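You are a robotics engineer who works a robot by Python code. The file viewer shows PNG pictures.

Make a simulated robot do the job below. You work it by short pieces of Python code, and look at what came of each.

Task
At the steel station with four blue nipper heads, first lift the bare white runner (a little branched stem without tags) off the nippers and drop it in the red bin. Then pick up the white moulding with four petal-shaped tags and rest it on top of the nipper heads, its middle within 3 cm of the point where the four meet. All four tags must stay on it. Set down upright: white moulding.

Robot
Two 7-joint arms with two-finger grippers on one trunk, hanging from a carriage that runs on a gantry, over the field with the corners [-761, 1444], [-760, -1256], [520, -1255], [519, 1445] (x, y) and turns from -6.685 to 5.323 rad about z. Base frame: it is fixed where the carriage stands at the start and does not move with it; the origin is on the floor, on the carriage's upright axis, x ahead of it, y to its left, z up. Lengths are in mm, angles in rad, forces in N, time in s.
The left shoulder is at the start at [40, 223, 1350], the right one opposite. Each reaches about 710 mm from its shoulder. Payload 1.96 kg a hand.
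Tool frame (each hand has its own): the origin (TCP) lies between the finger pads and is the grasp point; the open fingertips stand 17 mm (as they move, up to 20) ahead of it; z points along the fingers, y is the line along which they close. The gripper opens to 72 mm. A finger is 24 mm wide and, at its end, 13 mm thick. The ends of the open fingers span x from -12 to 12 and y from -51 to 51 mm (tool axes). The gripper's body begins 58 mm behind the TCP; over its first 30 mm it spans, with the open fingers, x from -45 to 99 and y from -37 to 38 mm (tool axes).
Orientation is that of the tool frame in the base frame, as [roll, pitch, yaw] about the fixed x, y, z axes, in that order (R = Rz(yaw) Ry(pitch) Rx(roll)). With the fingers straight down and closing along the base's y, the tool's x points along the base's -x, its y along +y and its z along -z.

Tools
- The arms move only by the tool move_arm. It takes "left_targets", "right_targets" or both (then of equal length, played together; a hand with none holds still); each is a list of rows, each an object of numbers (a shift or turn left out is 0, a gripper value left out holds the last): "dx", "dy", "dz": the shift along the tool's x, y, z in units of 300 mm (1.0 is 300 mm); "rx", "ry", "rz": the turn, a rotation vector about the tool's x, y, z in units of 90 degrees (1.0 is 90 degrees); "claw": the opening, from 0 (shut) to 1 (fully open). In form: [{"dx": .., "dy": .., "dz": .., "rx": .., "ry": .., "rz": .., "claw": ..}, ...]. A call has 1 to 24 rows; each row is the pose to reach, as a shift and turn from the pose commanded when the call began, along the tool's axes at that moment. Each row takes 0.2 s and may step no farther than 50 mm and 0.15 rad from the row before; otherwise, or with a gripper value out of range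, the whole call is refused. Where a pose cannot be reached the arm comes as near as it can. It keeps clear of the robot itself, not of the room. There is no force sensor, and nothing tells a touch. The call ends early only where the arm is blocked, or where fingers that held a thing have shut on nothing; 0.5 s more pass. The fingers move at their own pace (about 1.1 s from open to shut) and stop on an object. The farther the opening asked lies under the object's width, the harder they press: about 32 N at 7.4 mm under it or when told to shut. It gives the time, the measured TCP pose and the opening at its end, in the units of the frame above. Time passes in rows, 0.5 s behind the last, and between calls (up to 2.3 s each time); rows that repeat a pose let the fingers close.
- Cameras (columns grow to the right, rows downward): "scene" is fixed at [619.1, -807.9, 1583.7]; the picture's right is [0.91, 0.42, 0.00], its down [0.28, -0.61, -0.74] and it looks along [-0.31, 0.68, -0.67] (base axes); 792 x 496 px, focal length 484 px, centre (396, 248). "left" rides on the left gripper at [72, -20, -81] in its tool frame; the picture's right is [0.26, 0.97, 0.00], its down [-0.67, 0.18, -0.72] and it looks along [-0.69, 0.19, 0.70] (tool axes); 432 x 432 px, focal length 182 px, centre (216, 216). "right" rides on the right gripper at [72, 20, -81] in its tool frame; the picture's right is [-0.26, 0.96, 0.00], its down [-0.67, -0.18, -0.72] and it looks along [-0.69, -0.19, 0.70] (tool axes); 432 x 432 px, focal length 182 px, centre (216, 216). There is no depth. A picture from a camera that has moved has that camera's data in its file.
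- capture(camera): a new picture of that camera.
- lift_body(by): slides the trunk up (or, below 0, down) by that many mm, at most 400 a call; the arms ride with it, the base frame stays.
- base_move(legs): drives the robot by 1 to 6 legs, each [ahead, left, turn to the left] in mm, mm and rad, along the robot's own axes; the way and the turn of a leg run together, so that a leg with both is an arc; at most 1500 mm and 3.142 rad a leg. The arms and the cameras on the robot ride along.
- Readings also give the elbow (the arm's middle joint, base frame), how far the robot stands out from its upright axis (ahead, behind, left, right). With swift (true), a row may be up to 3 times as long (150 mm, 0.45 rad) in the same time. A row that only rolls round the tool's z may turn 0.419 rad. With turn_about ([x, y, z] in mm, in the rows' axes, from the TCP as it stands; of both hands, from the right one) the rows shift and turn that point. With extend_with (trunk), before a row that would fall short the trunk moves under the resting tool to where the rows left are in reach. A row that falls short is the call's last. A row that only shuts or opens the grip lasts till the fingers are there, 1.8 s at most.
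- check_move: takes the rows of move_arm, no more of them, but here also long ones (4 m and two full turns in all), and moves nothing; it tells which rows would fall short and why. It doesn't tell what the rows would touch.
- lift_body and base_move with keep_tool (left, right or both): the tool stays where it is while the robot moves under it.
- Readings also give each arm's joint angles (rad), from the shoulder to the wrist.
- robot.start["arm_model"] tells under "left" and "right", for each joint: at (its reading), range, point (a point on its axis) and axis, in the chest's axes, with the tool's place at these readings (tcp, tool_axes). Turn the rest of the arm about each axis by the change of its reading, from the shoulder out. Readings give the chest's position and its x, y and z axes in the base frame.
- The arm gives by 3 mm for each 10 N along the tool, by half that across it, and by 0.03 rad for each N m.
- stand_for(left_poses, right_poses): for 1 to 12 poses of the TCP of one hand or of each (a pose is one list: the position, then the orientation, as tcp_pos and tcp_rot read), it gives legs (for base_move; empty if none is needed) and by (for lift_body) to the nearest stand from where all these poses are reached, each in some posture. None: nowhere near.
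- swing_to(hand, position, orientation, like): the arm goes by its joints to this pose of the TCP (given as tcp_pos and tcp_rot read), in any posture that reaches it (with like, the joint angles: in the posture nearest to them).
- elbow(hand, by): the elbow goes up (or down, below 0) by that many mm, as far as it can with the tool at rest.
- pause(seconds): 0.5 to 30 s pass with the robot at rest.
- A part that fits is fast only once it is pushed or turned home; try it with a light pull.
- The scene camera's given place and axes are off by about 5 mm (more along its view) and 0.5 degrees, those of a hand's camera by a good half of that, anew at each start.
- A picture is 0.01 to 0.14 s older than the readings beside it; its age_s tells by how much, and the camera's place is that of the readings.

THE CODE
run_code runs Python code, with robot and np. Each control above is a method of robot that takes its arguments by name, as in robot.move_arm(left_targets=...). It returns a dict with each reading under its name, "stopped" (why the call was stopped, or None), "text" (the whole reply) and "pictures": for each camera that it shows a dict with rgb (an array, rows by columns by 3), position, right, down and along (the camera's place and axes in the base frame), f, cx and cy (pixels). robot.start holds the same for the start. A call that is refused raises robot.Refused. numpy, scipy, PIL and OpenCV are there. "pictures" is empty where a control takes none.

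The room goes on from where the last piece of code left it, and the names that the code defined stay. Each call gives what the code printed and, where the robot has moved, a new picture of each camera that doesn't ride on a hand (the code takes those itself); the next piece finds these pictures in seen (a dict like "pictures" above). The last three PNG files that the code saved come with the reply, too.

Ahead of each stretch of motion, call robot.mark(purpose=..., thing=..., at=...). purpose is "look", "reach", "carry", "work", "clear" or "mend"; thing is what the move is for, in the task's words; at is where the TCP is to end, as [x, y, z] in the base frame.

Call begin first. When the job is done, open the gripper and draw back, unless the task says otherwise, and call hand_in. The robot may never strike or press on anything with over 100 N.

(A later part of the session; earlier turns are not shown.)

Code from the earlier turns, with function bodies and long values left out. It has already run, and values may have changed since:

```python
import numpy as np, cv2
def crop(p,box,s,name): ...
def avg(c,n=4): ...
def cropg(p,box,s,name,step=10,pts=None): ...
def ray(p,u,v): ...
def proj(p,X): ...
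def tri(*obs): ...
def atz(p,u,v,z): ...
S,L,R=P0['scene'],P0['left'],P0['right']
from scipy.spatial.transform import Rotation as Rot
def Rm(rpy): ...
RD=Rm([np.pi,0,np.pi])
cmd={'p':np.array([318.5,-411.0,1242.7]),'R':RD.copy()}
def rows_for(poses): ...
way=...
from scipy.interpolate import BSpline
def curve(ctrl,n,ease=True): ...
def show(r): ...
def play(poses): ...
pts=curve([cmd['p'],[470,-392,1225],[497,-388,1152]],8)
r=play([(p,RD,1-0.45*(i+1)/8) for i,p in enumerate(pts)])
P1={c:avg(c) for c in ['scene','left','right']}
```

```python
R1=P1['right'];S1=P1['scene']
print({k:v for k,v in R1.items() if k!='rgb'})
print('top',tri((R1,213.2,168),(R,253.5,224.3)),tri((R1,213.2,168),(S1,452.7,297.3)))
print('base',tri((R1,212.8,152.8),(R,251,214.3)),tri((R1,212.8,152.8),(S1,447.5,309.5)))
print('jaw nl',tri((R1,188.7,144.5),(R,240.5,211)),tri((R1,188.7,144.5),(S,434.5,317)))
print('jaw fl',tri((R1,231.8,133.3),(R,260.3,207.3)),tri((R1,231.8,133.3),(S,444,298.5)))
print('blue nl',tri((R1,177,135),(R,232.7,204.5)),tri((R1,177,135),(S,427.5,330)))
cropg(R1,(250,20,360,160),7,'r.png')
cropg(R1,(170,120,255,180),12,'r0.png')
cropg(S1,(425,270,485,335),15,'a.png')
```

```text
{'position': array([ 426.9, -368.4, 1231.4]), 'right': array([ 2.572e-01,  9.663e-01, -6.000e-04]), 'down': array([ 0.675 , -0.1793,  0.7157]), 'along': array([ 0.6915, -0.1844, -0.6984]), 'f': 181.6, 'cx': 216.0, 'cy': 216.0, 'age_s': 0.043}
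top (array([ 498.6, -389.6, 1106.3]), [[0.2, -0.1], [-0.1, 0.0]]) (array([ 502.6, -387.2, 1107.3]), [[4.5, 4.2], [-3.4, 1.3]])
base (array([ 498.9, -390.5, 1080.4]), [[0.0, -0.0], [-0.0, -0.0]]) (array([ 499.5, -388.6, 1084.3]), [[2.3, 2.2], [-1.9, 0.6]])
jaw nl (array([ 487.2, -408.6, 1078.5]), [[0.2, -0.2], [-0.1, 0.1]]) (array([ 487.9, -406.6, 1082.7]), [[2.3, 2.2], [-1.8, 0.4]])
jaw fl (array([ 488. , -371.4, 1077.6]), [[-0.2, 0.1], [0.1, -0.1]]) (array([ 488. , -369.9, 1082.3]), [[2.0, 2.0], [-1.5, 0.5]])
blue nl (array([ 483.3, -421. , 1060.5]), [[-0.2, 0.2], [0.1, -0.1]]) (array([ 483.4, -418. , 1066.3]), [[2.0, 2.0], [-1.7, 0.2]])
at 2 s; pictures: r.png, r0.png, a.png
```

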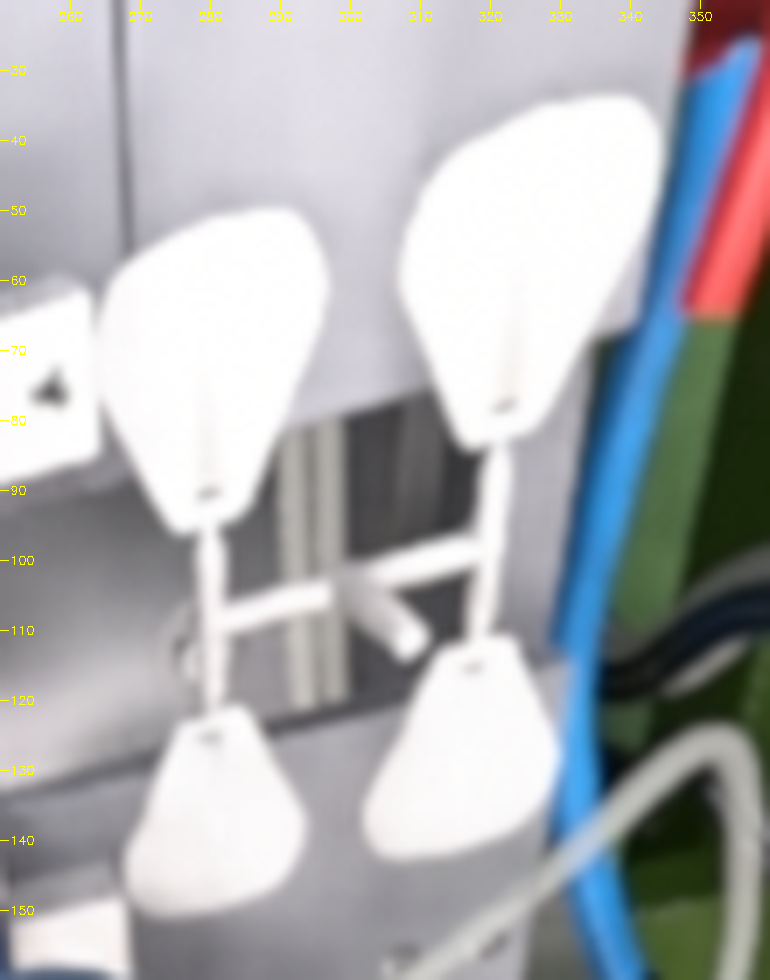

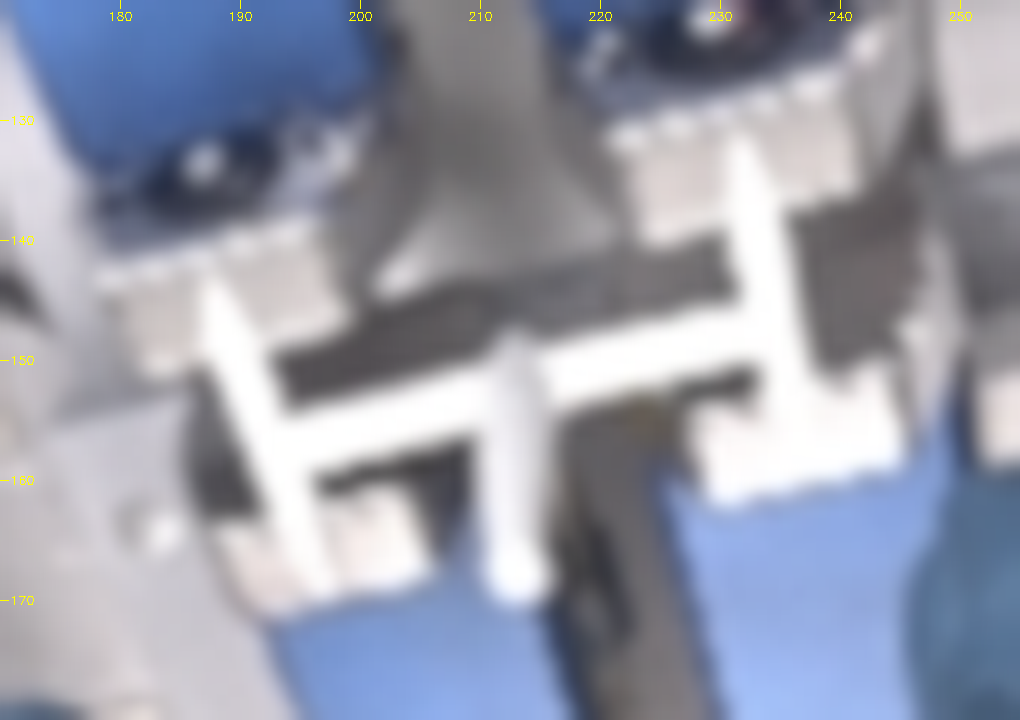

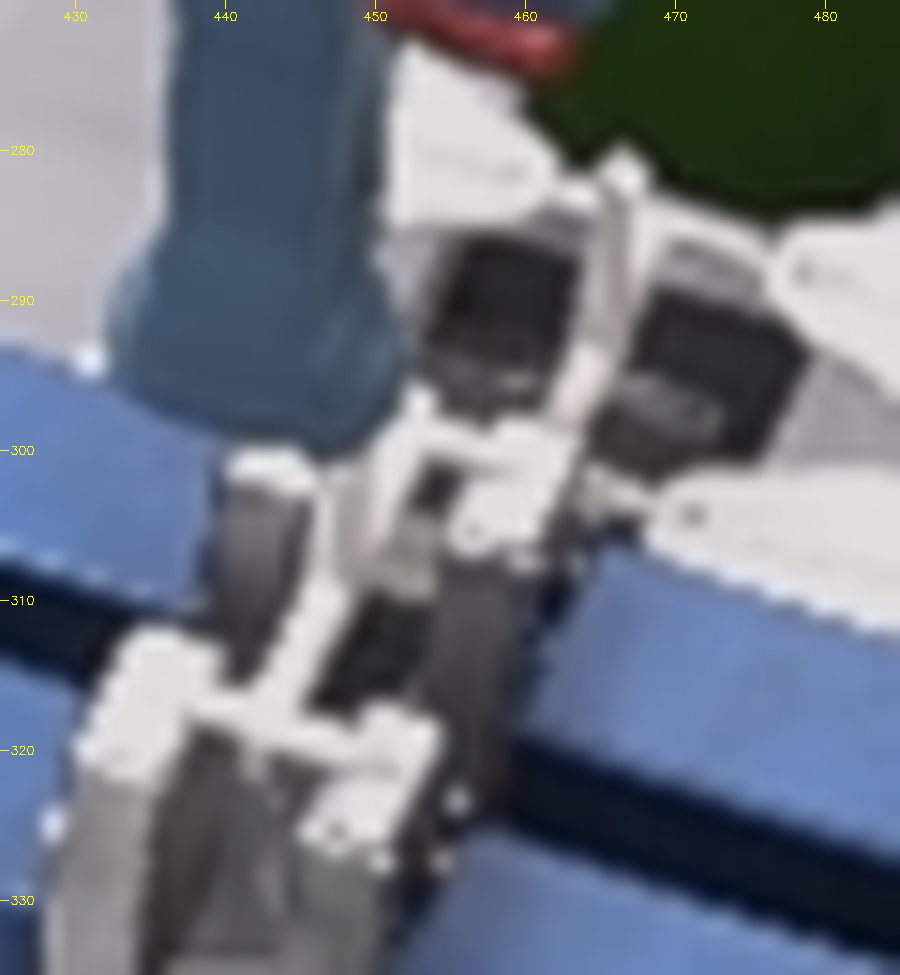

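```python
from scipy.optimize import least_squares
views={'S':(S,'s',np.eye(3)),'L':(L,'l',RD),'R':(R,'r',RD),'R1':(R1,'r',RD)}
feat={
'rtop':{'R1':(213.2,168),'R':(253.5,224.3),'S':(449,297.5)},
'rbase':{'R1':(213.2,152.5),'R':(251,214.3)},
'rjn':{'R1':(192.8,157.5),'R':(241.5,215.5),'S':(443,318)},
'rjf':{'R1':(234.3,147.7),'S':(452.3,299.5)},
'jnl':{'R1':(189.2,145.0),'R':(240.5,211),'S':(434.5,317)},
'jfl':{'R1':(231.8,133.3),'R':(260.3,207.3),'S':(444,298.5)},
'jnr':{'R1':(197.3,166),'S':(449.8,322.3)},
'jfr':{'R1':(236.7,156.3),'S':(459,302.7)},
'bnl':{'R1':(177,135),'R':(232.7,204.5),'S':(427.5,330)},
'mtop':{'R1':(308.5,111.7),'S':(466.5,281.5)},
'mbase':{'R1':(300,103.5),'L':(63,159.3)},
'mFLr':{'R1':(321,83),'S':(462,282),'L':(71.5,156.5)},
'mFRr':{'R1':(318.3,111.3),'S':(476.3,287.7),'L':(74.3,165.5)},
'mNRr':{'R1':(280.3,121.5),'S':(468.3,303.7),'L':(53.5,162)},
'mNLr':{'R1':(280,95.3),'L':(49.8,152)},
'mFRh':{'R1':(317.5,115.3),'S':(478.6,288.2)},
'mNRh':{'R1':(280,125.2),'S':(471,304.3)},
'mFLh':{'R1':(322,78),'S':(459.4,281.5)},
'binFL':{'S':(344.5,316.5),'R':(278,7)},
'binNL':{'S':(278.5,410.5),'R':(162.5,51)},
'chN':{'S':(342.5,374.5),'R':(211.5,94.5),'L':(8.5,26)},
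'chF':{'S':(362.5,343),'R':(246,83.5),'L':(54.5,40)},
'dot':{'S':(526.7,259.2),'R':(387.8,148.5),'L':(192.3,175)},
}
def adj(p,Rt,e):
    q=dict(p);dR=Rot.from_rotvec(Rt@e[3:]).as_matrix()
    q['position']=np.array(p['position'])+Rt@e[:3]
    for k in ['right','down','along']:q[k]=dR@np.array(p[k])
    return q
def BA(extra=None):
    names=list(feat);X0=np.array([tri(*[(views[v][0],*uv) for v,uv in feat[n].items()])[0] for n in names])
    def unpack(x):
        E={'s':x[0:6],'l':x[6:12],'r':x[12:18]}
        return E,{v:adj(p,Rt,E[c]) for v,(p,c,Rt) in views.items()},dict(zip(names,x[18:].reshape(-1,3)))
    def f(x):
        E,V,X=unpack(x);res=[E['s'][:3]/4,E['s'][3:]/0.006,E['l'][:3]/2,E['l'][3:]/0.004,E['r'][:3]/2,E['r'][3:]/0.004]
        for n in names:
            for v,uv in feat[n].items():res.append((proj(V[v],X[n])-uv)/0.5)
        if extra:res+=extra(E,V,X)
        return np.concatenate(res)
    s=least_squares(f,np.r_[np.zeros(18),X0.ravel()],loss='soft_l1',x_scale='jac')
    E,V,X=unpack(s.x)
    for c in E:print(c,E[c].round(4))
    for n in names:print(n,X[n].round(1),{v:(proj(V[v],X[n])-uv).round(1).tolist() for v,uv in feat[n].items()})
    return E,V,X
E,V,X=BA()
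tcp=np.array([498.7,-388.3,1152.3])
fp=[tcp+RD@np.array([x,y,z]) for x,z in [(0,19),(12,8),(-12,8),(12,0),(-12,0)] for y in (-20,20,-33,33)]
cropg(V['R1'],(140,130,300,240),6,'r.png',pts=fp)
q=dict(V['S']);q['rgb']=S1['rgb']
cropg(q,(420,240,485,335),10,'a.png',pts=fp)
```

```text
s [ 0.0774 -0.9167 -1.7526 -0.0055  0.0045  0.0034]
l [-6.292e-01  1.245e+00  5.010e-01 -2.300e-03 -7.000e-04 -2.500e-03]
r [ 6.516e-01 -9.170e-01 -9.902e-01 -6.000e-04 -1.000e-03  6.000e-04]
rtop [ 498.8 -390.9 1106.2] {'R1': [-0.0, -0.0], 'R': [-0.3, -0.3], 'S': [0.3, -0.3]}
rbase [ 498.1 -391.1 1081.9] {'R1': [-0.1, 0.1], 'R': [0.2, -0.1]}
rjn [ 497.5 -409.4 1082.8] {'R1': [0.2, -0.0], 'R': [0.1, 0.6], 'S': [-0.6, 0.2]}
rjf [ 498.1 -372.4 1082.7] {'R1': [-0.1, -0.0], 'S': [0.1, -0.0]}
jnl [ 486.9 -409.3 1080. ] {'R1': [-0.1, -0.2], 'R': [-0.0, 0.2], 'S': [0.3, -0.0]}
jfl [ 486.9 -372.3 1079.6] {'R1': [-0.3, -0.1], 'R': [0.2, -0.1], 'S': [0.6, -0.1]}
jnr [ 508.1 -409.3 1079.7] {'R1': [0.0, 0.0], 'S': [-0.0, 0.0]}
jfr [ 507.8 -371.8 1080. ] {'R1': [-0.0, -0.0], 'S': [0.1, -0.0]}
bnl [ 482.  -421.2 1063.3] {'R1': [-0.2, -0.1], 'R': [0.4, 0.1], 'S': [0.1, 0.1]}
mtop [ 497.4 -302.3 1051.6] {'R1': [0.1, 0.0], 'S': [-0.1, 0.1]}
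mbase [ 497.6 -301.6 1025.6] {'R1': [0.0, 0.0], 'L': [-0.0, -0.0]}
mFLr [ 485.4 -283.2 1025.7] {'R1': [0.6, 0.3], 'S': [-0.4, 0.7], 'L': [-0.2, -0.4]}
mFRr [ 509.6 -283.3 1025.7] {'R1': [-0.3, -0.1], 'S': [-0.1, -0.2], 'L': [0.3, 1.0]}
mNRr [ 509.2 -321.3 1026.7] {'R1': [-0.2, -0.1], 'S': [-0.0, -0.2], 'L': [0.2, 0.3]}
mNLr [ 485.2 -320.8 1026.3] {'R1': [0.1, 0.2], 'L': [-0.1, -0.5]}
mFRh [ 513.5 -283.4 1025.8] {'R1': [0.0, 0.0], 'S': [-0.0, 0.0]}
mNRh [ 513.3 -321.2 1026.6] {'R1': [0.1, 0.1], 'S': [-0.2, 0.1]}
mFLh [ 481.1 -283.6 1026.7] {'R1': [0.2, 0.1], 'S': [-0.4, 0.2]}
binFL [ 248.2 -273.4  814. ] {'S': [0.1, -0.0], 'R': [-0.1, -0.0]}
binNL [ 247.7 -505.4  815.3] {'S': [-0.5, 0.0], 'R': [0.5, 0.2]}
chN [ 336.  -426.3  872.2] {'S': [0.1, -0.1], 'R': [-0.4, 0.1], 'L': [0.1, -0.1]}
chF [ 335.7 -352.2  869.4] {'S': [0.4, 0.0], 'R': [-0.1, -0.6], 'L': [-0.2, 0.2]}
dot [553.5 -37.7 893.3] {'S': [0.1, -0.2], 'R': [-0.1, -0.1], 'L': [-0.0, -0.0]}
at 2 s; pictures: r.png, a.png
```

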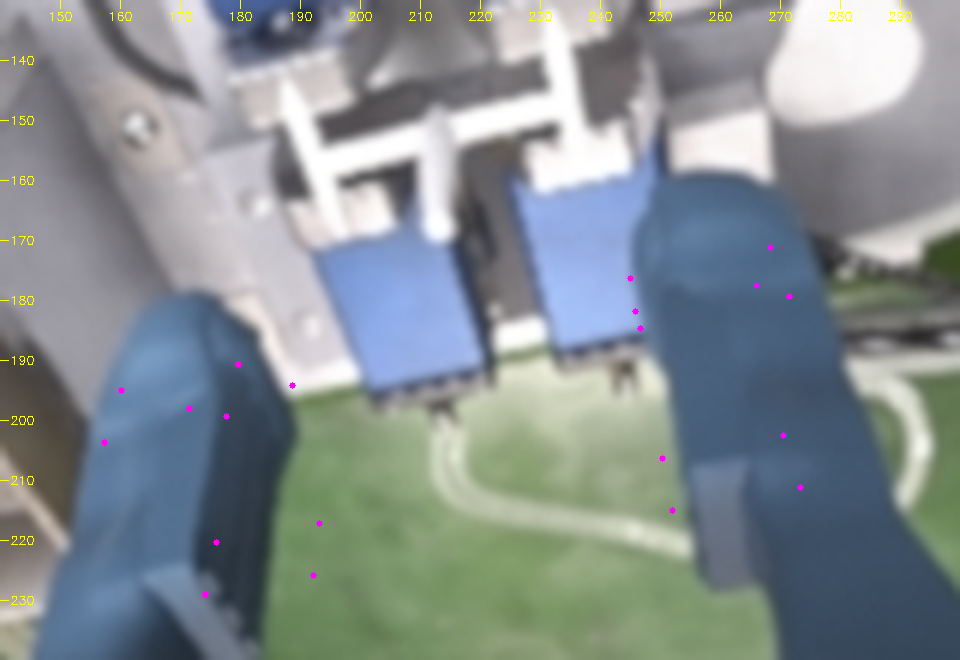

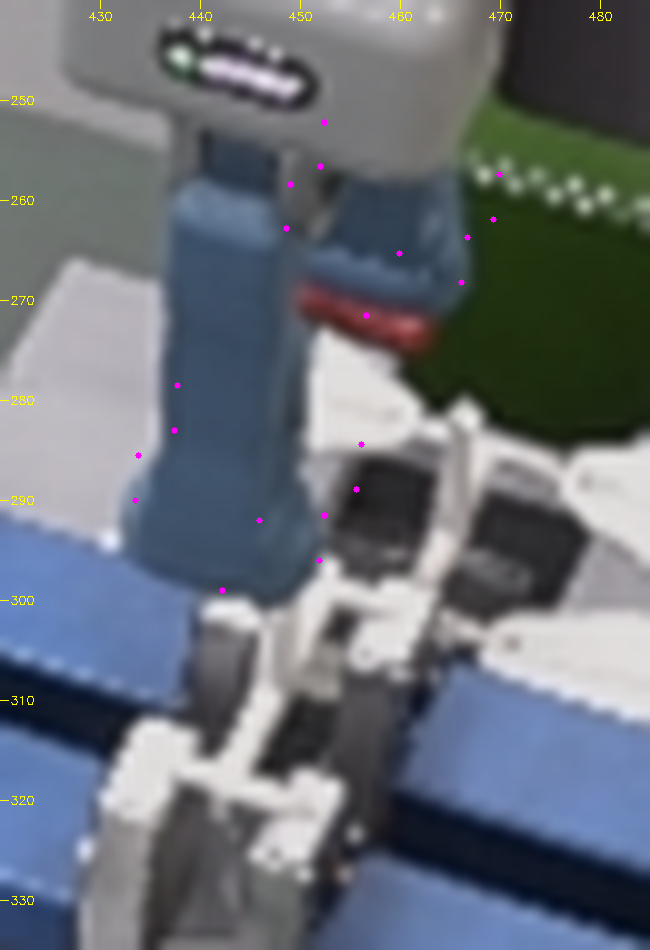

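```python
robot.mark(purpose='reach',thing='bare white runner',at=[497.5,-390.7,1107.5])
g=np.array([497,-390.5,1107.5])
pts=curve([cmd['p'],[497,-390.5,1135],g],5)
r=play([(p,RD,0.55-0.2*(i+1)/5) for i,p in enumerate(pts)]+[(g,RD,0.0)])
P2={c:avg(c) for c in ['scene','right']}
cropg(P2['right'],(140,120,300,260),6,'r.png')
cropg(P2['scene'],(400,240,520,370),8,'a.png')
```

```text
{'stopped': None, 'time_s': 4.5, 'right_tcp_pos': [499.9, -390.8, 1106.6], 'right_tcp_rot': [3.139, -0.003, -3.139], 'right_width': 4.8, 'right_joint angles': [1.888, 0.433, 0.318, 0.873, 0.724, -0.883, -0.916], 'right_elbow': [277.6, -325.3, 1399.0], 'chest position': [0.2, -1.1, 1350.7]}
at 5 s; pictures: scene, r.png, a.png
```

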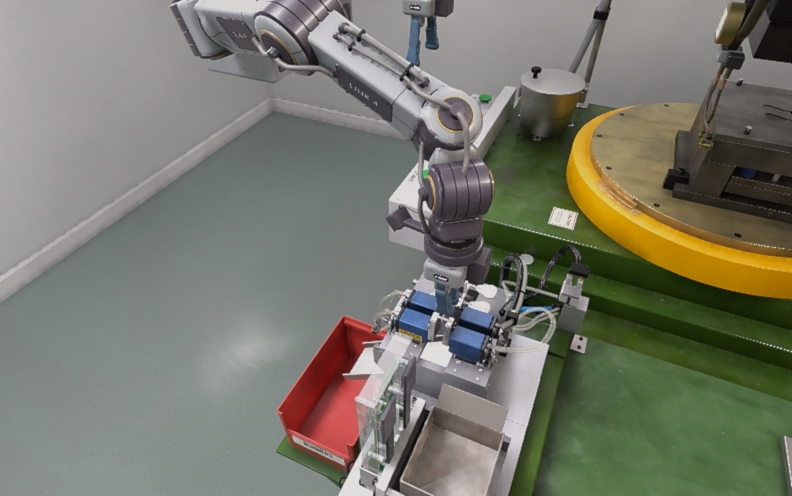

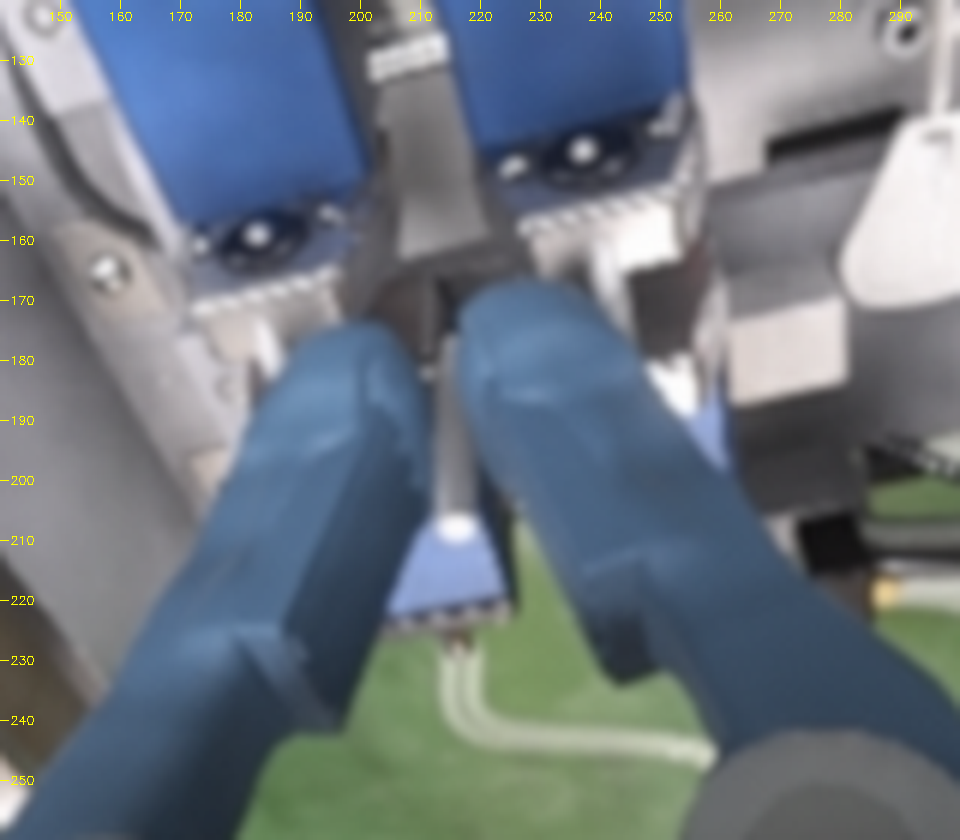

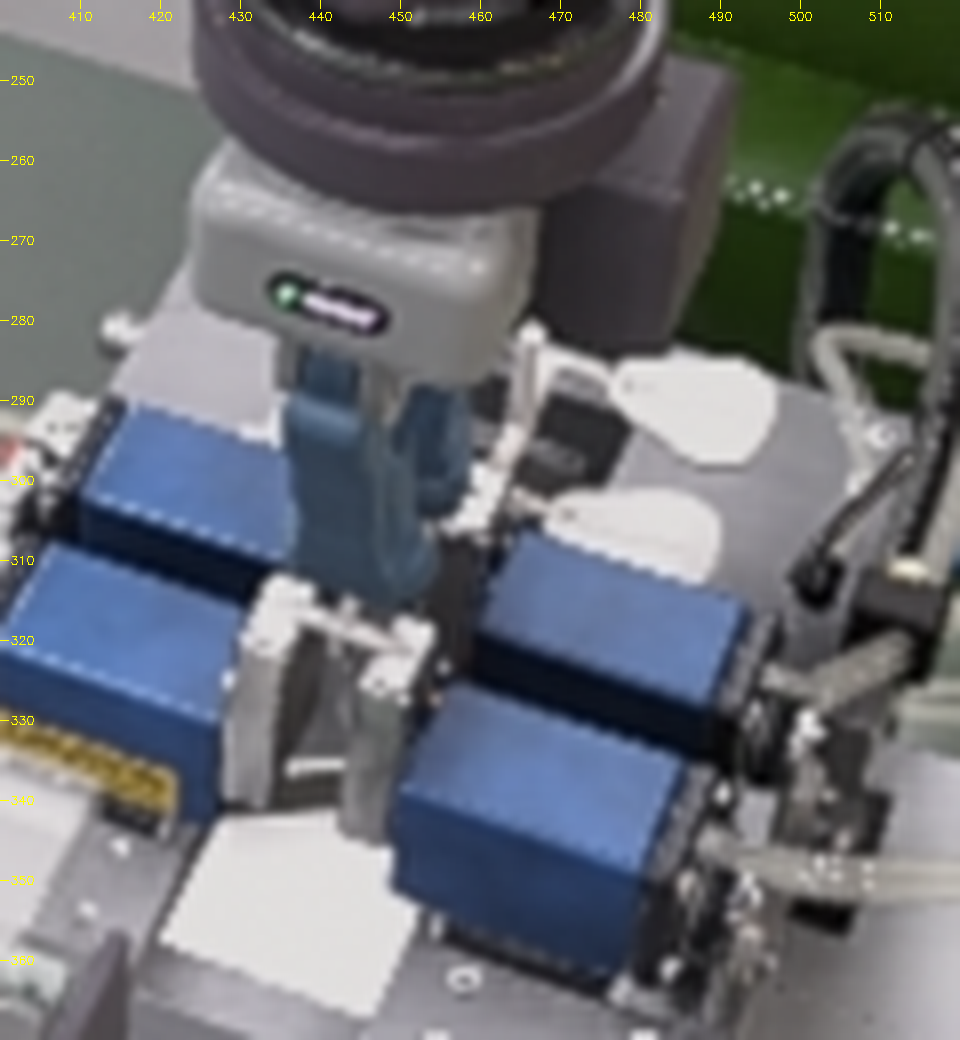

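```python
b=np.array([293,-438,848.])
robot.mark(purpose='carry',thing='bare white runner',at=b.tolist())
up=[cmd['p']+[0,0,d] for d in (5,16)]
pts=curve([up[-1],[497,-390.5,1165],[400,-410,1165],[293,-438,1100],b],17)
poses=[(p,RD,0.0) for p in up+list(pts)]
print(np.round([p[0] for p in poses]))
print(robot.check_move(right_targets=rows_for(poses))['text'])
r=play(poses)
P3={c:avg(c) for c in ['scene','right']}
cropg(P3['right'],(0,0,432,432),2,'r.png',step=50)
cropg(P3['scene'],(260,250,520,490),4,'a.png',step=20)
```

```text
[[ 497. -390. 1112.]
 [ 497. -390. 1124.]
 [ 496. -391. 1136.]
 [ 487. -393. 1153.]
 [ 466. -397. 1163.]
 [ 439. -402. 1165.]
 [ 409. -409. 1160.]
 [ 377. -416. 1149.]
 [ 346. -424. 1132.]
 [ 324. -430. 1104.]
 [ 312. -433. 1069.]
 [ 304. -435. 1033.]
 [ 299. -436.  997.]
 [ 297. -437.  963.]
 [ 295. -438.  932.]
 [ 294. -438.  904.]
 [ 293. -438.  880.]
 [ 293. -438.  861.]
 [ 293. -438.  848.]]
every row is in reach
{'stopped': None, 'time_s': 8.8, 'right_tcp_pos': [293.3, -438.2, 847.3], 'right_tcp_rot': [3.141, -0.001, -3.139], 'right_width': 4.8, 'right_joint angles': [1.332, 0.824, 0.393, 1.227, 0.216, -0.176, -0.915], 'right_elbow': [215.1, -410.8, 1280.3], 'chest position': [0.7, -0.8, 1349.8]}
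at 9 s; pictures: scene, r.png, a.png
```

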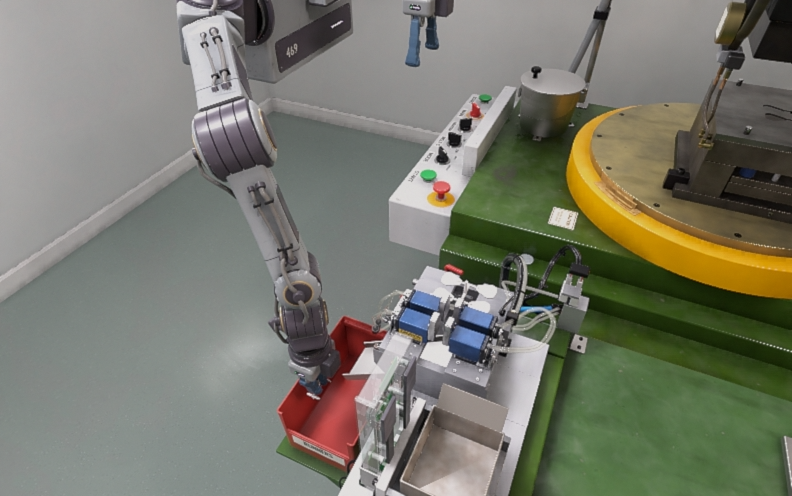

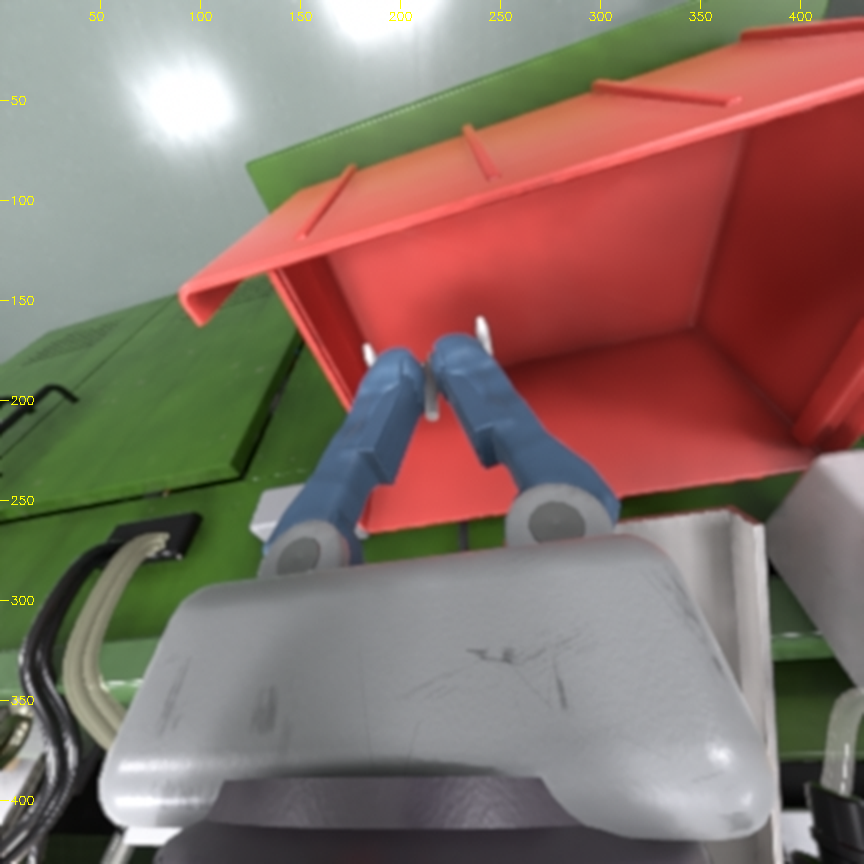

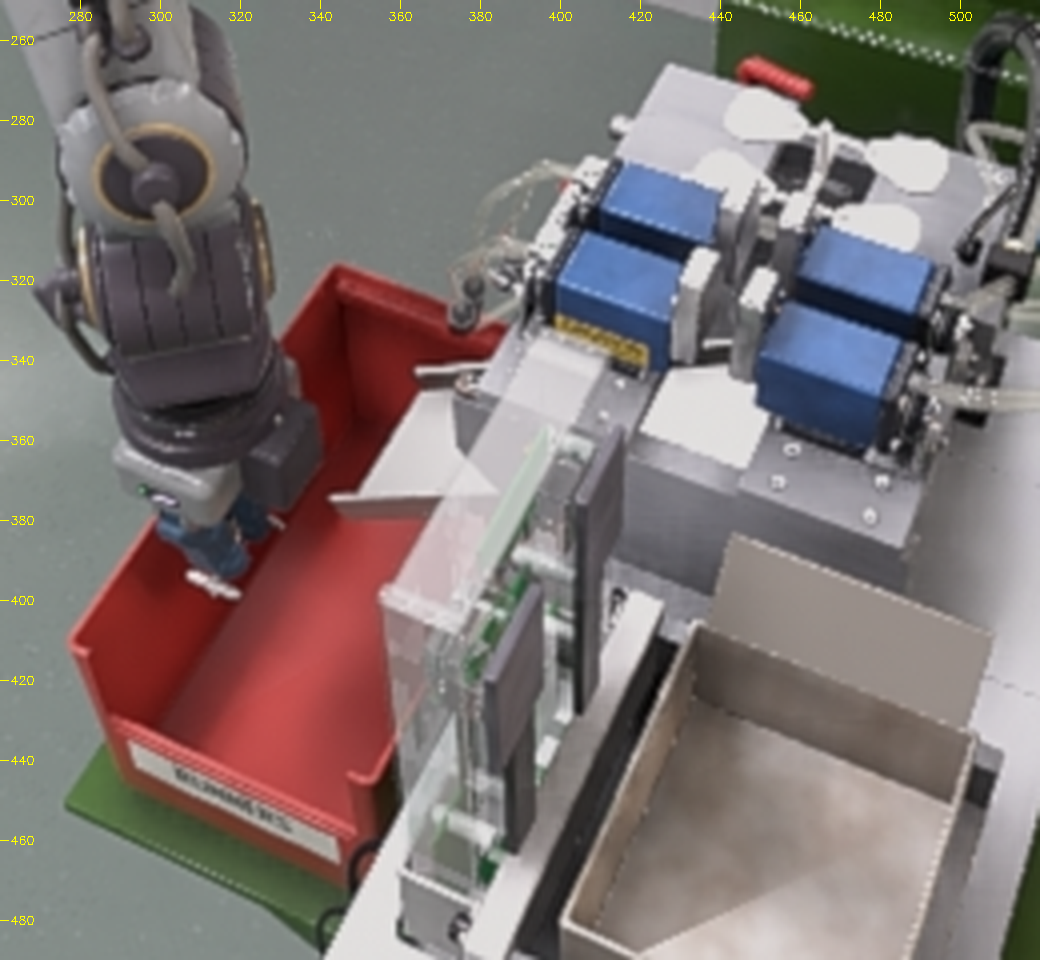

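```python
robot.mark(purpose='clear',thing='bare white runner',at=b.tolist())
r=play([(b,RD,0.42)])
P4={c:avg(c) for c in ['scene','right']}
cropg(P4['right'],(80,40,400,300),3,'r.png',step=50)
cropg(P4['scene'],(260,300,420,490),5,'a.png',step=20)
cropg(P4['scene'],(410,260,510,350),10,'b.png')
```

```text
{'stopped': None, 'time_s': 9.8, 'right_tcp_pos': [292.8, -436.8, 848.9], 'right_tcp_rot': [3.141, -0.001, -3.139], 'right_width': 29.9, 'right_joint angles': [1.332, 0.824, 0.393, 1.232, 0.218, -0.173, -0.913], 'right_elbow': [215.1, -410.8, 1280.3], 'chest position': [0.7, -0.8, 1349.8]}
at 10 s; pictures: scene, r.png, a.png, b.png
```

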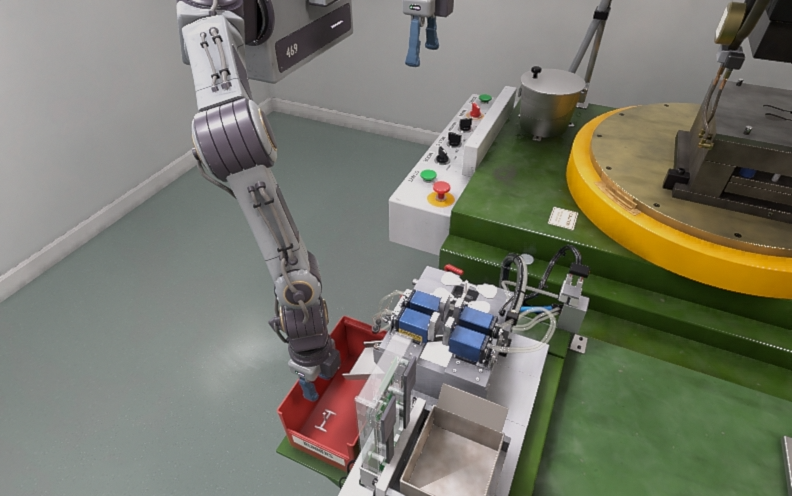

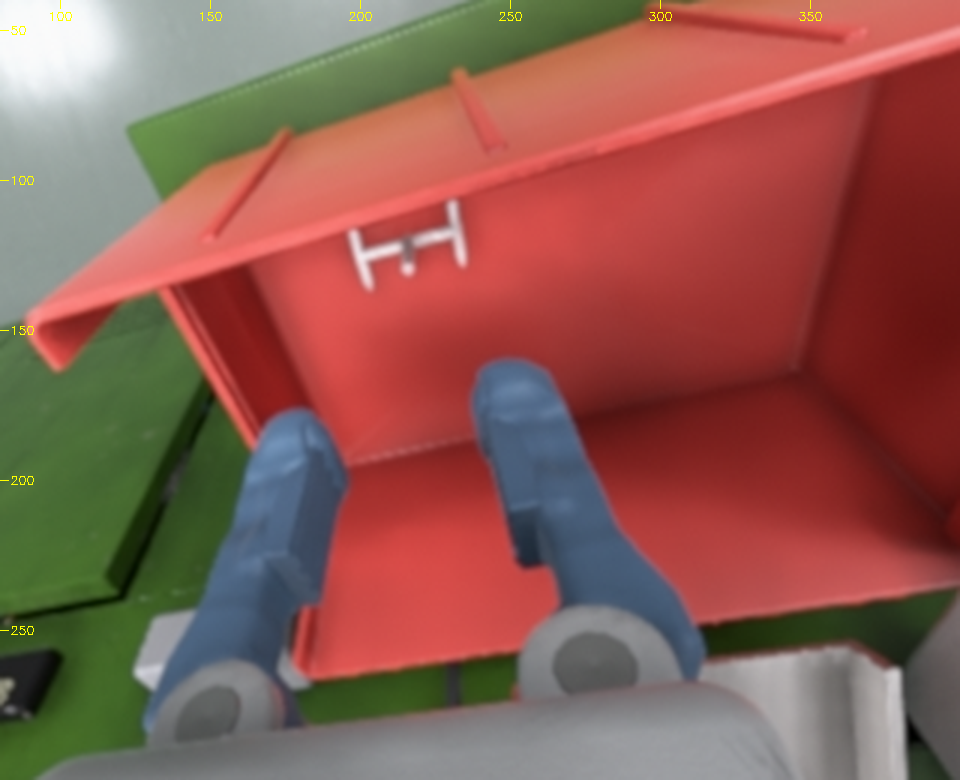

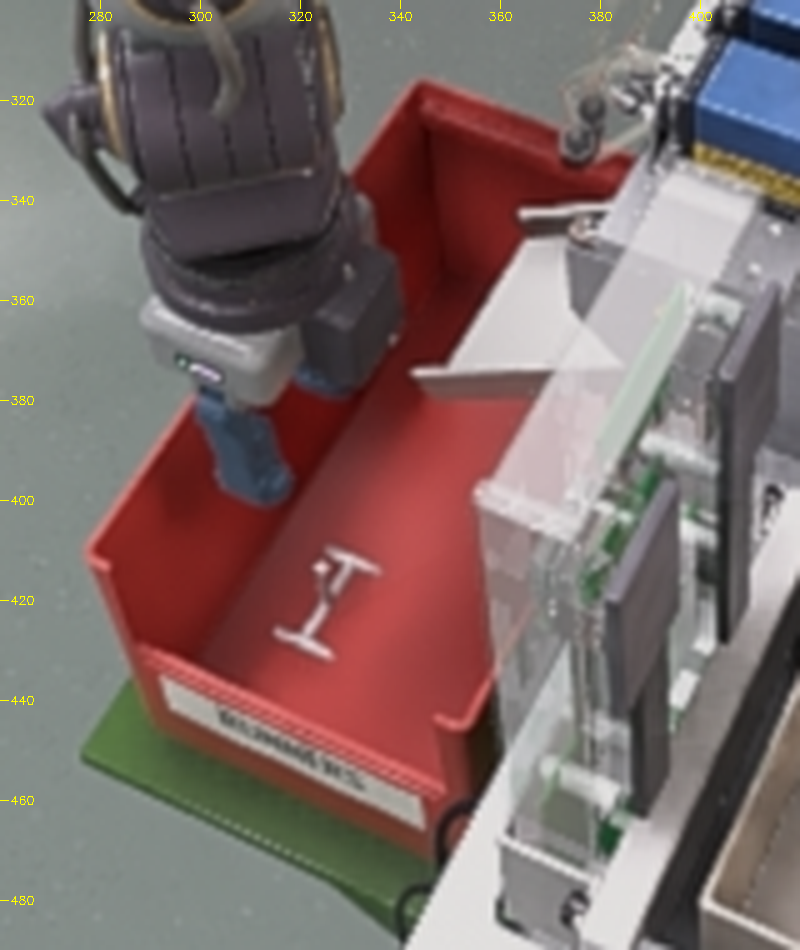

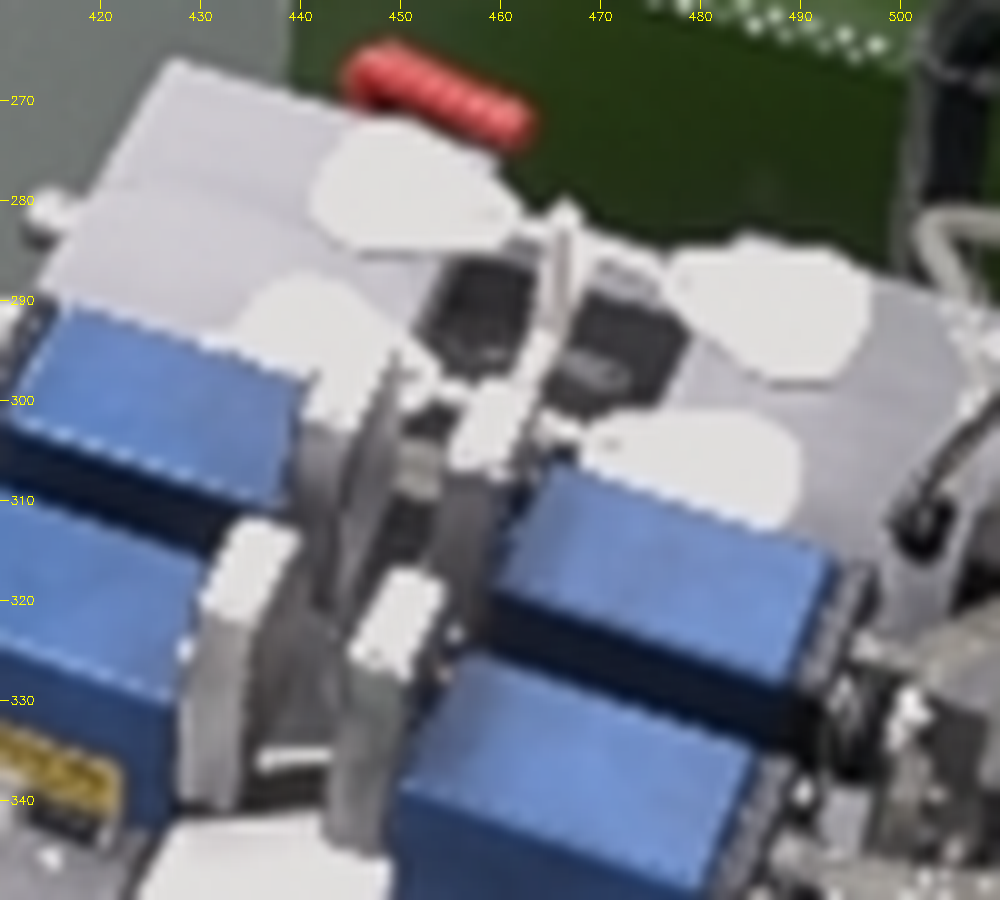

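```python
robot.mark(purpose='reach',thing='white moulding with four petal-shaped tags',at=[497.5,-302,1052])
pts=curve([cmd['p'],[293,-432,1080],[395,-345,1150],[496,-302,1135],[496,-302,1092]],17)
poses=[(p,RD,0.42) for p in pts]
print(np.round(pts))
c=robot.check_move(right_targets=rows_for(poses))['text'];print(c)
assert 'every row' in c
r=play(poses)
P5={c:avg(c) for c in ['scene','right','left']}
cropg(P5['right'],(0,0,432,432),2,'r0.png',step=50)
cropg(P5['right'],(140,80,290,220),7,'r.png')
cropg(P5['scene'],(400,220,540,350),7,'a.png')
```

```text
[[ 293. -438.  861.]
 [ 293. -437.  881.]
 [ 294. -436.  905.]
 [ 295. -434.  934.]
 [ 297. -431.  966.]
 [ 301. -427. 1000.]
 [ 307. -422. 1036.]
 [ 316. -413. 1072.]
 [ 332. -398. 1104.]
 [ 357. -378. 1123.]
 [ 385. -357. 1136.]
 [ 414. -339. 1143.]
 [ 443. -325. 1143.]
 [ 468. -314. 1136.]
 [ 487. -306. 1122.]
 [ 495. -303. 1105.]
 [ 496. -302. 1092.]]
every row is in reach
{'stopped': None, 'time_s': 13.9, 'right_tcp_pos': [494.5, -301.4, 1092.3], 'right_tcp_rot': [3.139, -0.003, -3.139], 'right_width': 29.9, 'right_joint angles': [1.923, 0.356, 0.464, 1.1, 0.766, -0.705, -0.721], 'right_elbow': [282.1, -299.4, 1414.1], 'chest position': [0.7, -0.8, 1349.6]}
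at 14 s; pictures: scene, r0.png, r.png, a.png
```

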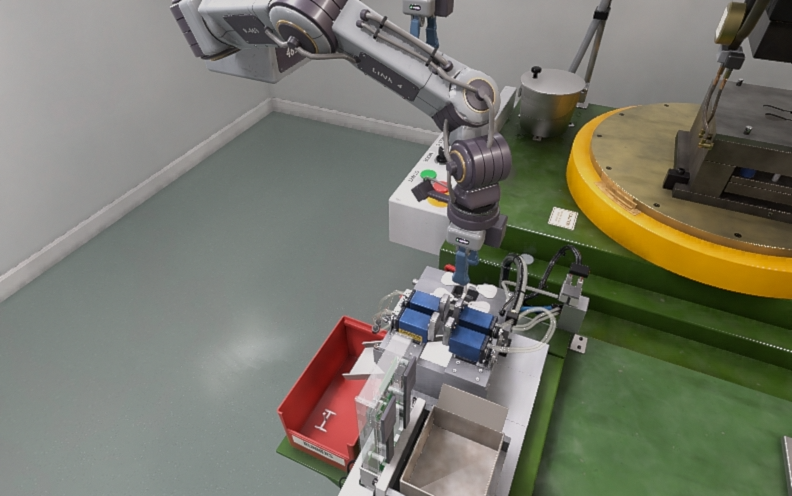

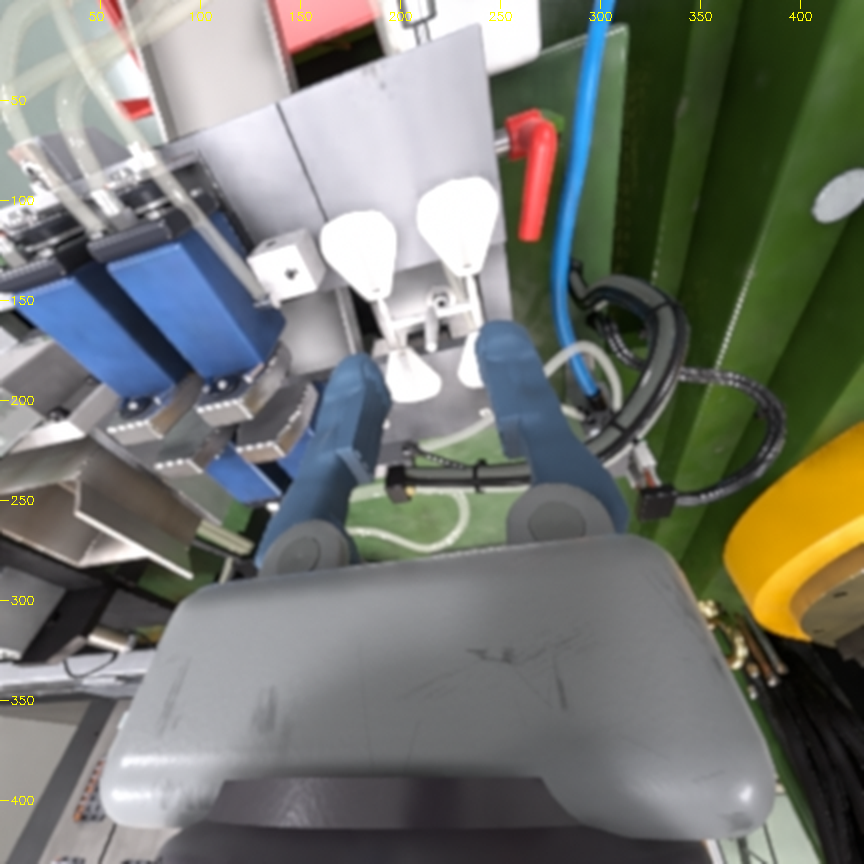

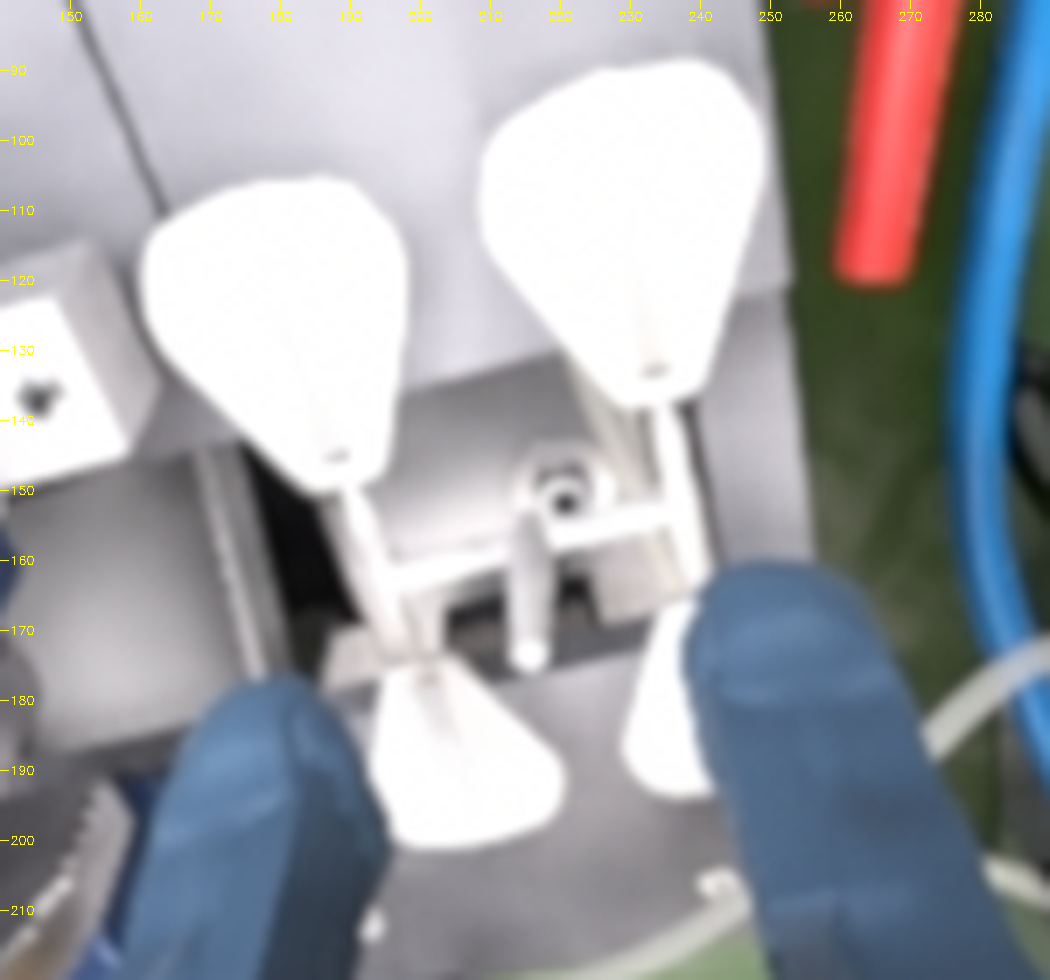

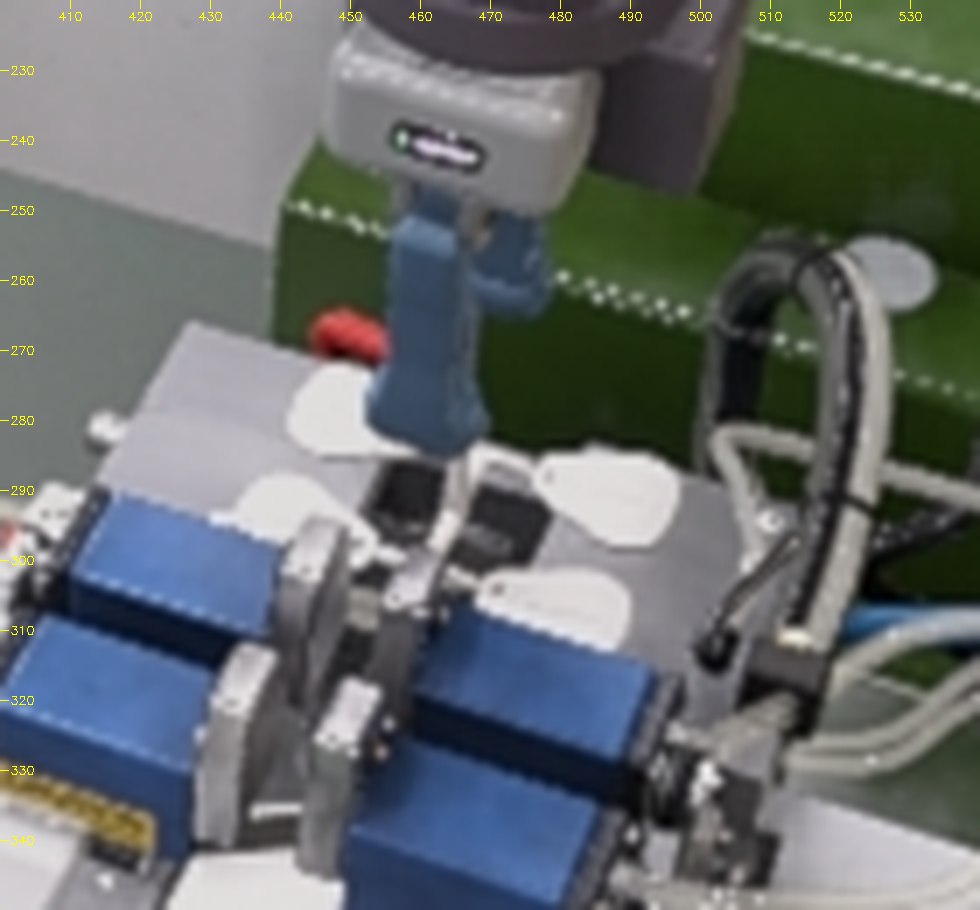

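```python
views['R5']=(P5['right'],'r',RD)
for n,uv in dict(mtop=(215.6,173.5),mbase=(215.6,158.3),mFLr=(234.5,137.7),mNLr=(189.7,149.8),mNRr=(200.3,174),mNRh=(201.2,177),mFLh=(233.6,132.8),dot=(419.5,97.5)).items(): feat[n]['R5']=uv
feat['mNLh']={'R1':(279.8,90.5),'R5':(188,145)}
feat['mjn']={'R1':(280.5,108.5),'R5':(195,162.7)}
feat['mjf']={'R1':(319.7,98),'R5':(237.3,153.2)}
feat['blk']={'R1':(257.3,75.5),'R5':(145.5,136.5)}
views['R2']=(P2['right'],'r',RD)
feat['scrN']={'R1':(187,133.7),'R2':(182.8,159),'R5':(64,202.5)}
feat['scrF']={'R1':(229.2,121.5),'R2':(237.2,145),'R5':(110.5,192)}
E,V,X=BA()
cropg(V['R5'],(30,170,180,260),7,'r.png',pts=[X[k] for k in ['jnl','jfl','jnr','jfr','scrN','scrF']])
# the runner in the hand
print(atz(V['R2'],216,208,1106.2), atz(V['R2'],183.3,173.5,1082),atz(V['R2'],240.3,160,1082))
```

```text
s [ 2.0763  1.0325 -1.1293 -0.0089  0.0072  0.0056]
l [-1.352e-01  4.550e-01  4.412e-01 -6.000e-04  4.000e-04 -3.600e-03]
r [ 6.239e-01 -7.396e-01 -7.504e-01  3.300e-03  2.000e-04 -2.400e-03]
rtop [ 498.7 -391.  1105.8] {'R1': [-0.0, -0.1], 'R': [-0.4, -0.1], 'S': [0.4, -0.2]}
rbase [ 498.3 -391.3 1081. ] {'R1': [-0.0, 0.0], 'R': [0.1, -0.1]}
rjn [ 497.4 -409.5 1082.6] {'R1': [0.3, -0.0], 'R': [0.0, 0.8], 'S': [-0.5, 0.2]}
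rjf [ 497.9 -372.6 1082.4] {'R1': [-0.1, -0.1], 'S': [0.1, -0.1]}
jnl [ 486.8 -409.5 1079.8] {'R1': [-0.1, -0.3], 'R': [-0.1, 0.4], 'S': [0.4, 0.0]}
jfl [ 486.7 -372.5 1079.2] {'R1': [-0.3, -0.2], 'R': [0.2, 0.1], 'S': [0.7, -0.1]}
jnr [ 508.  -409.5 1079.6] {'R1': [-0.0, -0.0], 'S': [0.0, -0.0]}
jfr [ 507.6 -372.  1079.7] {'R1': [-0.1, -0.1], 'S': [0.1, -0.1]}
bnl [ 481.9 -421.5 1063.2] {'R1': [-0.2, -0.2], 'R': [0.4, 0.2], 'S': [0.2, 0.1]}
mtop [ 496.8 -302.9 1051.5] {'R1': [-0.1, 0.0], 'S': [-0.3, -0.0], 'R5': [0.2, 0.1]}
mbase [ 496.6 -302.8 1027.3] {'R1': [-0.1, 0.3], 'L': [-0.6, 0.2], 'R5': [0.3, -0.4]}
mFLr [ 484.5 -284.2 1025.8] {'R1': [0.4, 0.2], 'S': [-0.7, 0.6], 'L': [-0.1, -0.5], 'R5': [0.1, 0.1]}
mFRr [ 508.8 -284.1 1025.7] {'R1': [-0.4, -0.1], 'S': [-0.3, -0.4], 'L': [0.5, 0.9]}
mNRr [ 508.9 -321.5 1026.2] {'R1': [-0.1, -0.1], 'S': [0.1, -0.2], 'L': [0.9, 0.3], 'R5': [-0.4, 0.0]}
mNLr [ 484.2 -321.8 1027.2] {'R1': [-0.1, -0.0], 'L': [-0.3, -0.5], 'R5': [0.3, 0.1]}
mFRh [ 513.  -283.8 1025.2] {'R1': [-0.0, -0.0], 'S': [0.0, -0.0]}
mNRh [ 512.8 -321.5 1025.7] {'R1': [0.1, -0.1], 'S': [-0.2, 0.2], 'R5': [0.0, 0.2]}
mFLh [ 480.5 -284.1 1026. ] {'R1': [0.1, -0.0], 'S': [-0.4, 0.3], 'R5': [0.1, 0.1]}
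binFL [ 247.3 -275.5  814.5] {'S': [0.1, -0.0], 'R': [-0.0, -0.0]}
binNL [ 247.4 -507.1  816.5] {'S': [-0.5, 0.0], 'R': [0.5, 0.1]}
chN [ 335.4 -427.7  872.9] {'S': [0.1, -0.2], 'R': [-0.5, 0.1], 'L': [0.2, -0.1]}
chF [ 335.  -353.7  869.8] {'S': [0.4, -0.0], 'R': [-0.2, -0.6], 'L': [-0.2, 0.2]}
dot [552.  -38.9 891.6] {'S': [0.0, -0.0], 'R': [-0.4, -0.0], 'L': [0.1, -0.4], 'R5': [0.2, 0.1]}
mNLh [ 480.1 -321.9 1027. ] {'R1': [-0.1, -0.2], 'R5': [0.1, 0.2]}
mjn [ 495.8 -321.5 1028. ] {'R1': [0.0, 0.1], 'R5': [-0.0, -0.1]}
mjf [ 496.7 -284.4 1027.5] {'R1': [0.2, 0.4], 'R5': [-0.2, -0.3]}
blk [ 460.1 -343.7 1044.2] {'R1': [-0.1, -0.3], 'R5': [0.1, 0.2]}
scrN [ 477.7 -408.4 1076.1] {'R1': [-0.0, -1.6], 'R2': [-0.3, -0.0], 'R5': [0.3, 1.0]}
scrF [ 478.8 -372.2 1073.9] {'R1': [0.4, -0.8], 'R2': [-0.5, 0.2], 'R5': [0.1, 0.1]}
[ 499.  -391.1 1106.2] [ 484.9 -410.  1082. ] [ 484.9 -371.7 1082. ]
at 14 s; pictures: r.png
```

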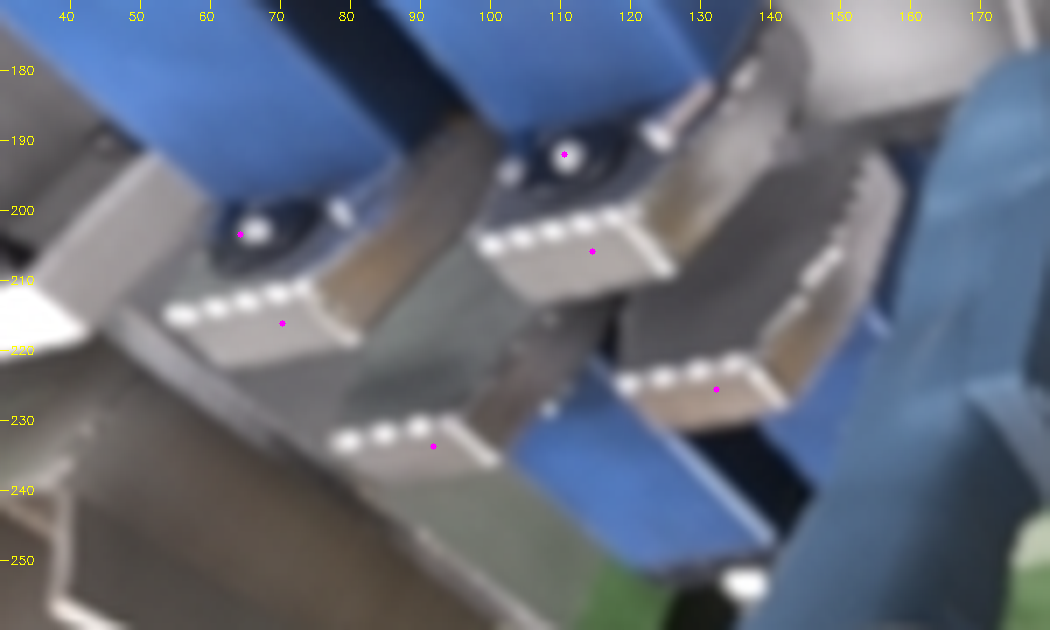

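```python
g2=np.array([497,-303.0,1053.2])
robot.mark(purpose='reach',thing='white moulding with four petal-shaped tags',at=g2.tolist())
pts=curve([cmd['p'],[497,-303,1075],g2],5)
r=play([(p,RD,0.42-0.1*(i+1)/5) for i,p in enumerate(pts)]+[(g2,RD,0.0)])
rg=r
P6={c:avg(c) for c in ['scene','right','left']}
cropg(P6['right'],(130,90,300,260),6,'r.png')
cropg(P6['scene'],(400,220,540,350),7,'a.png')
```

```text
{'stopped': None, 'time_s': 16.1, 'right_tcp_pos': [497.8, -303.7, 1052.1], 'right_tcp_rot': [3.135, 0.004, -3.137], 'right_width': 4.3, 'right_joint angles': [1.812, 0.349, 0.464, 1.028, 0.698, -0.672, -0.707], 'right_elbow': [289.2, -301.6, 1383.4], 'chest position': [0.7, -0.8, 1349.6]}
at 16 s; pictures: scene, r.png, a.png
```

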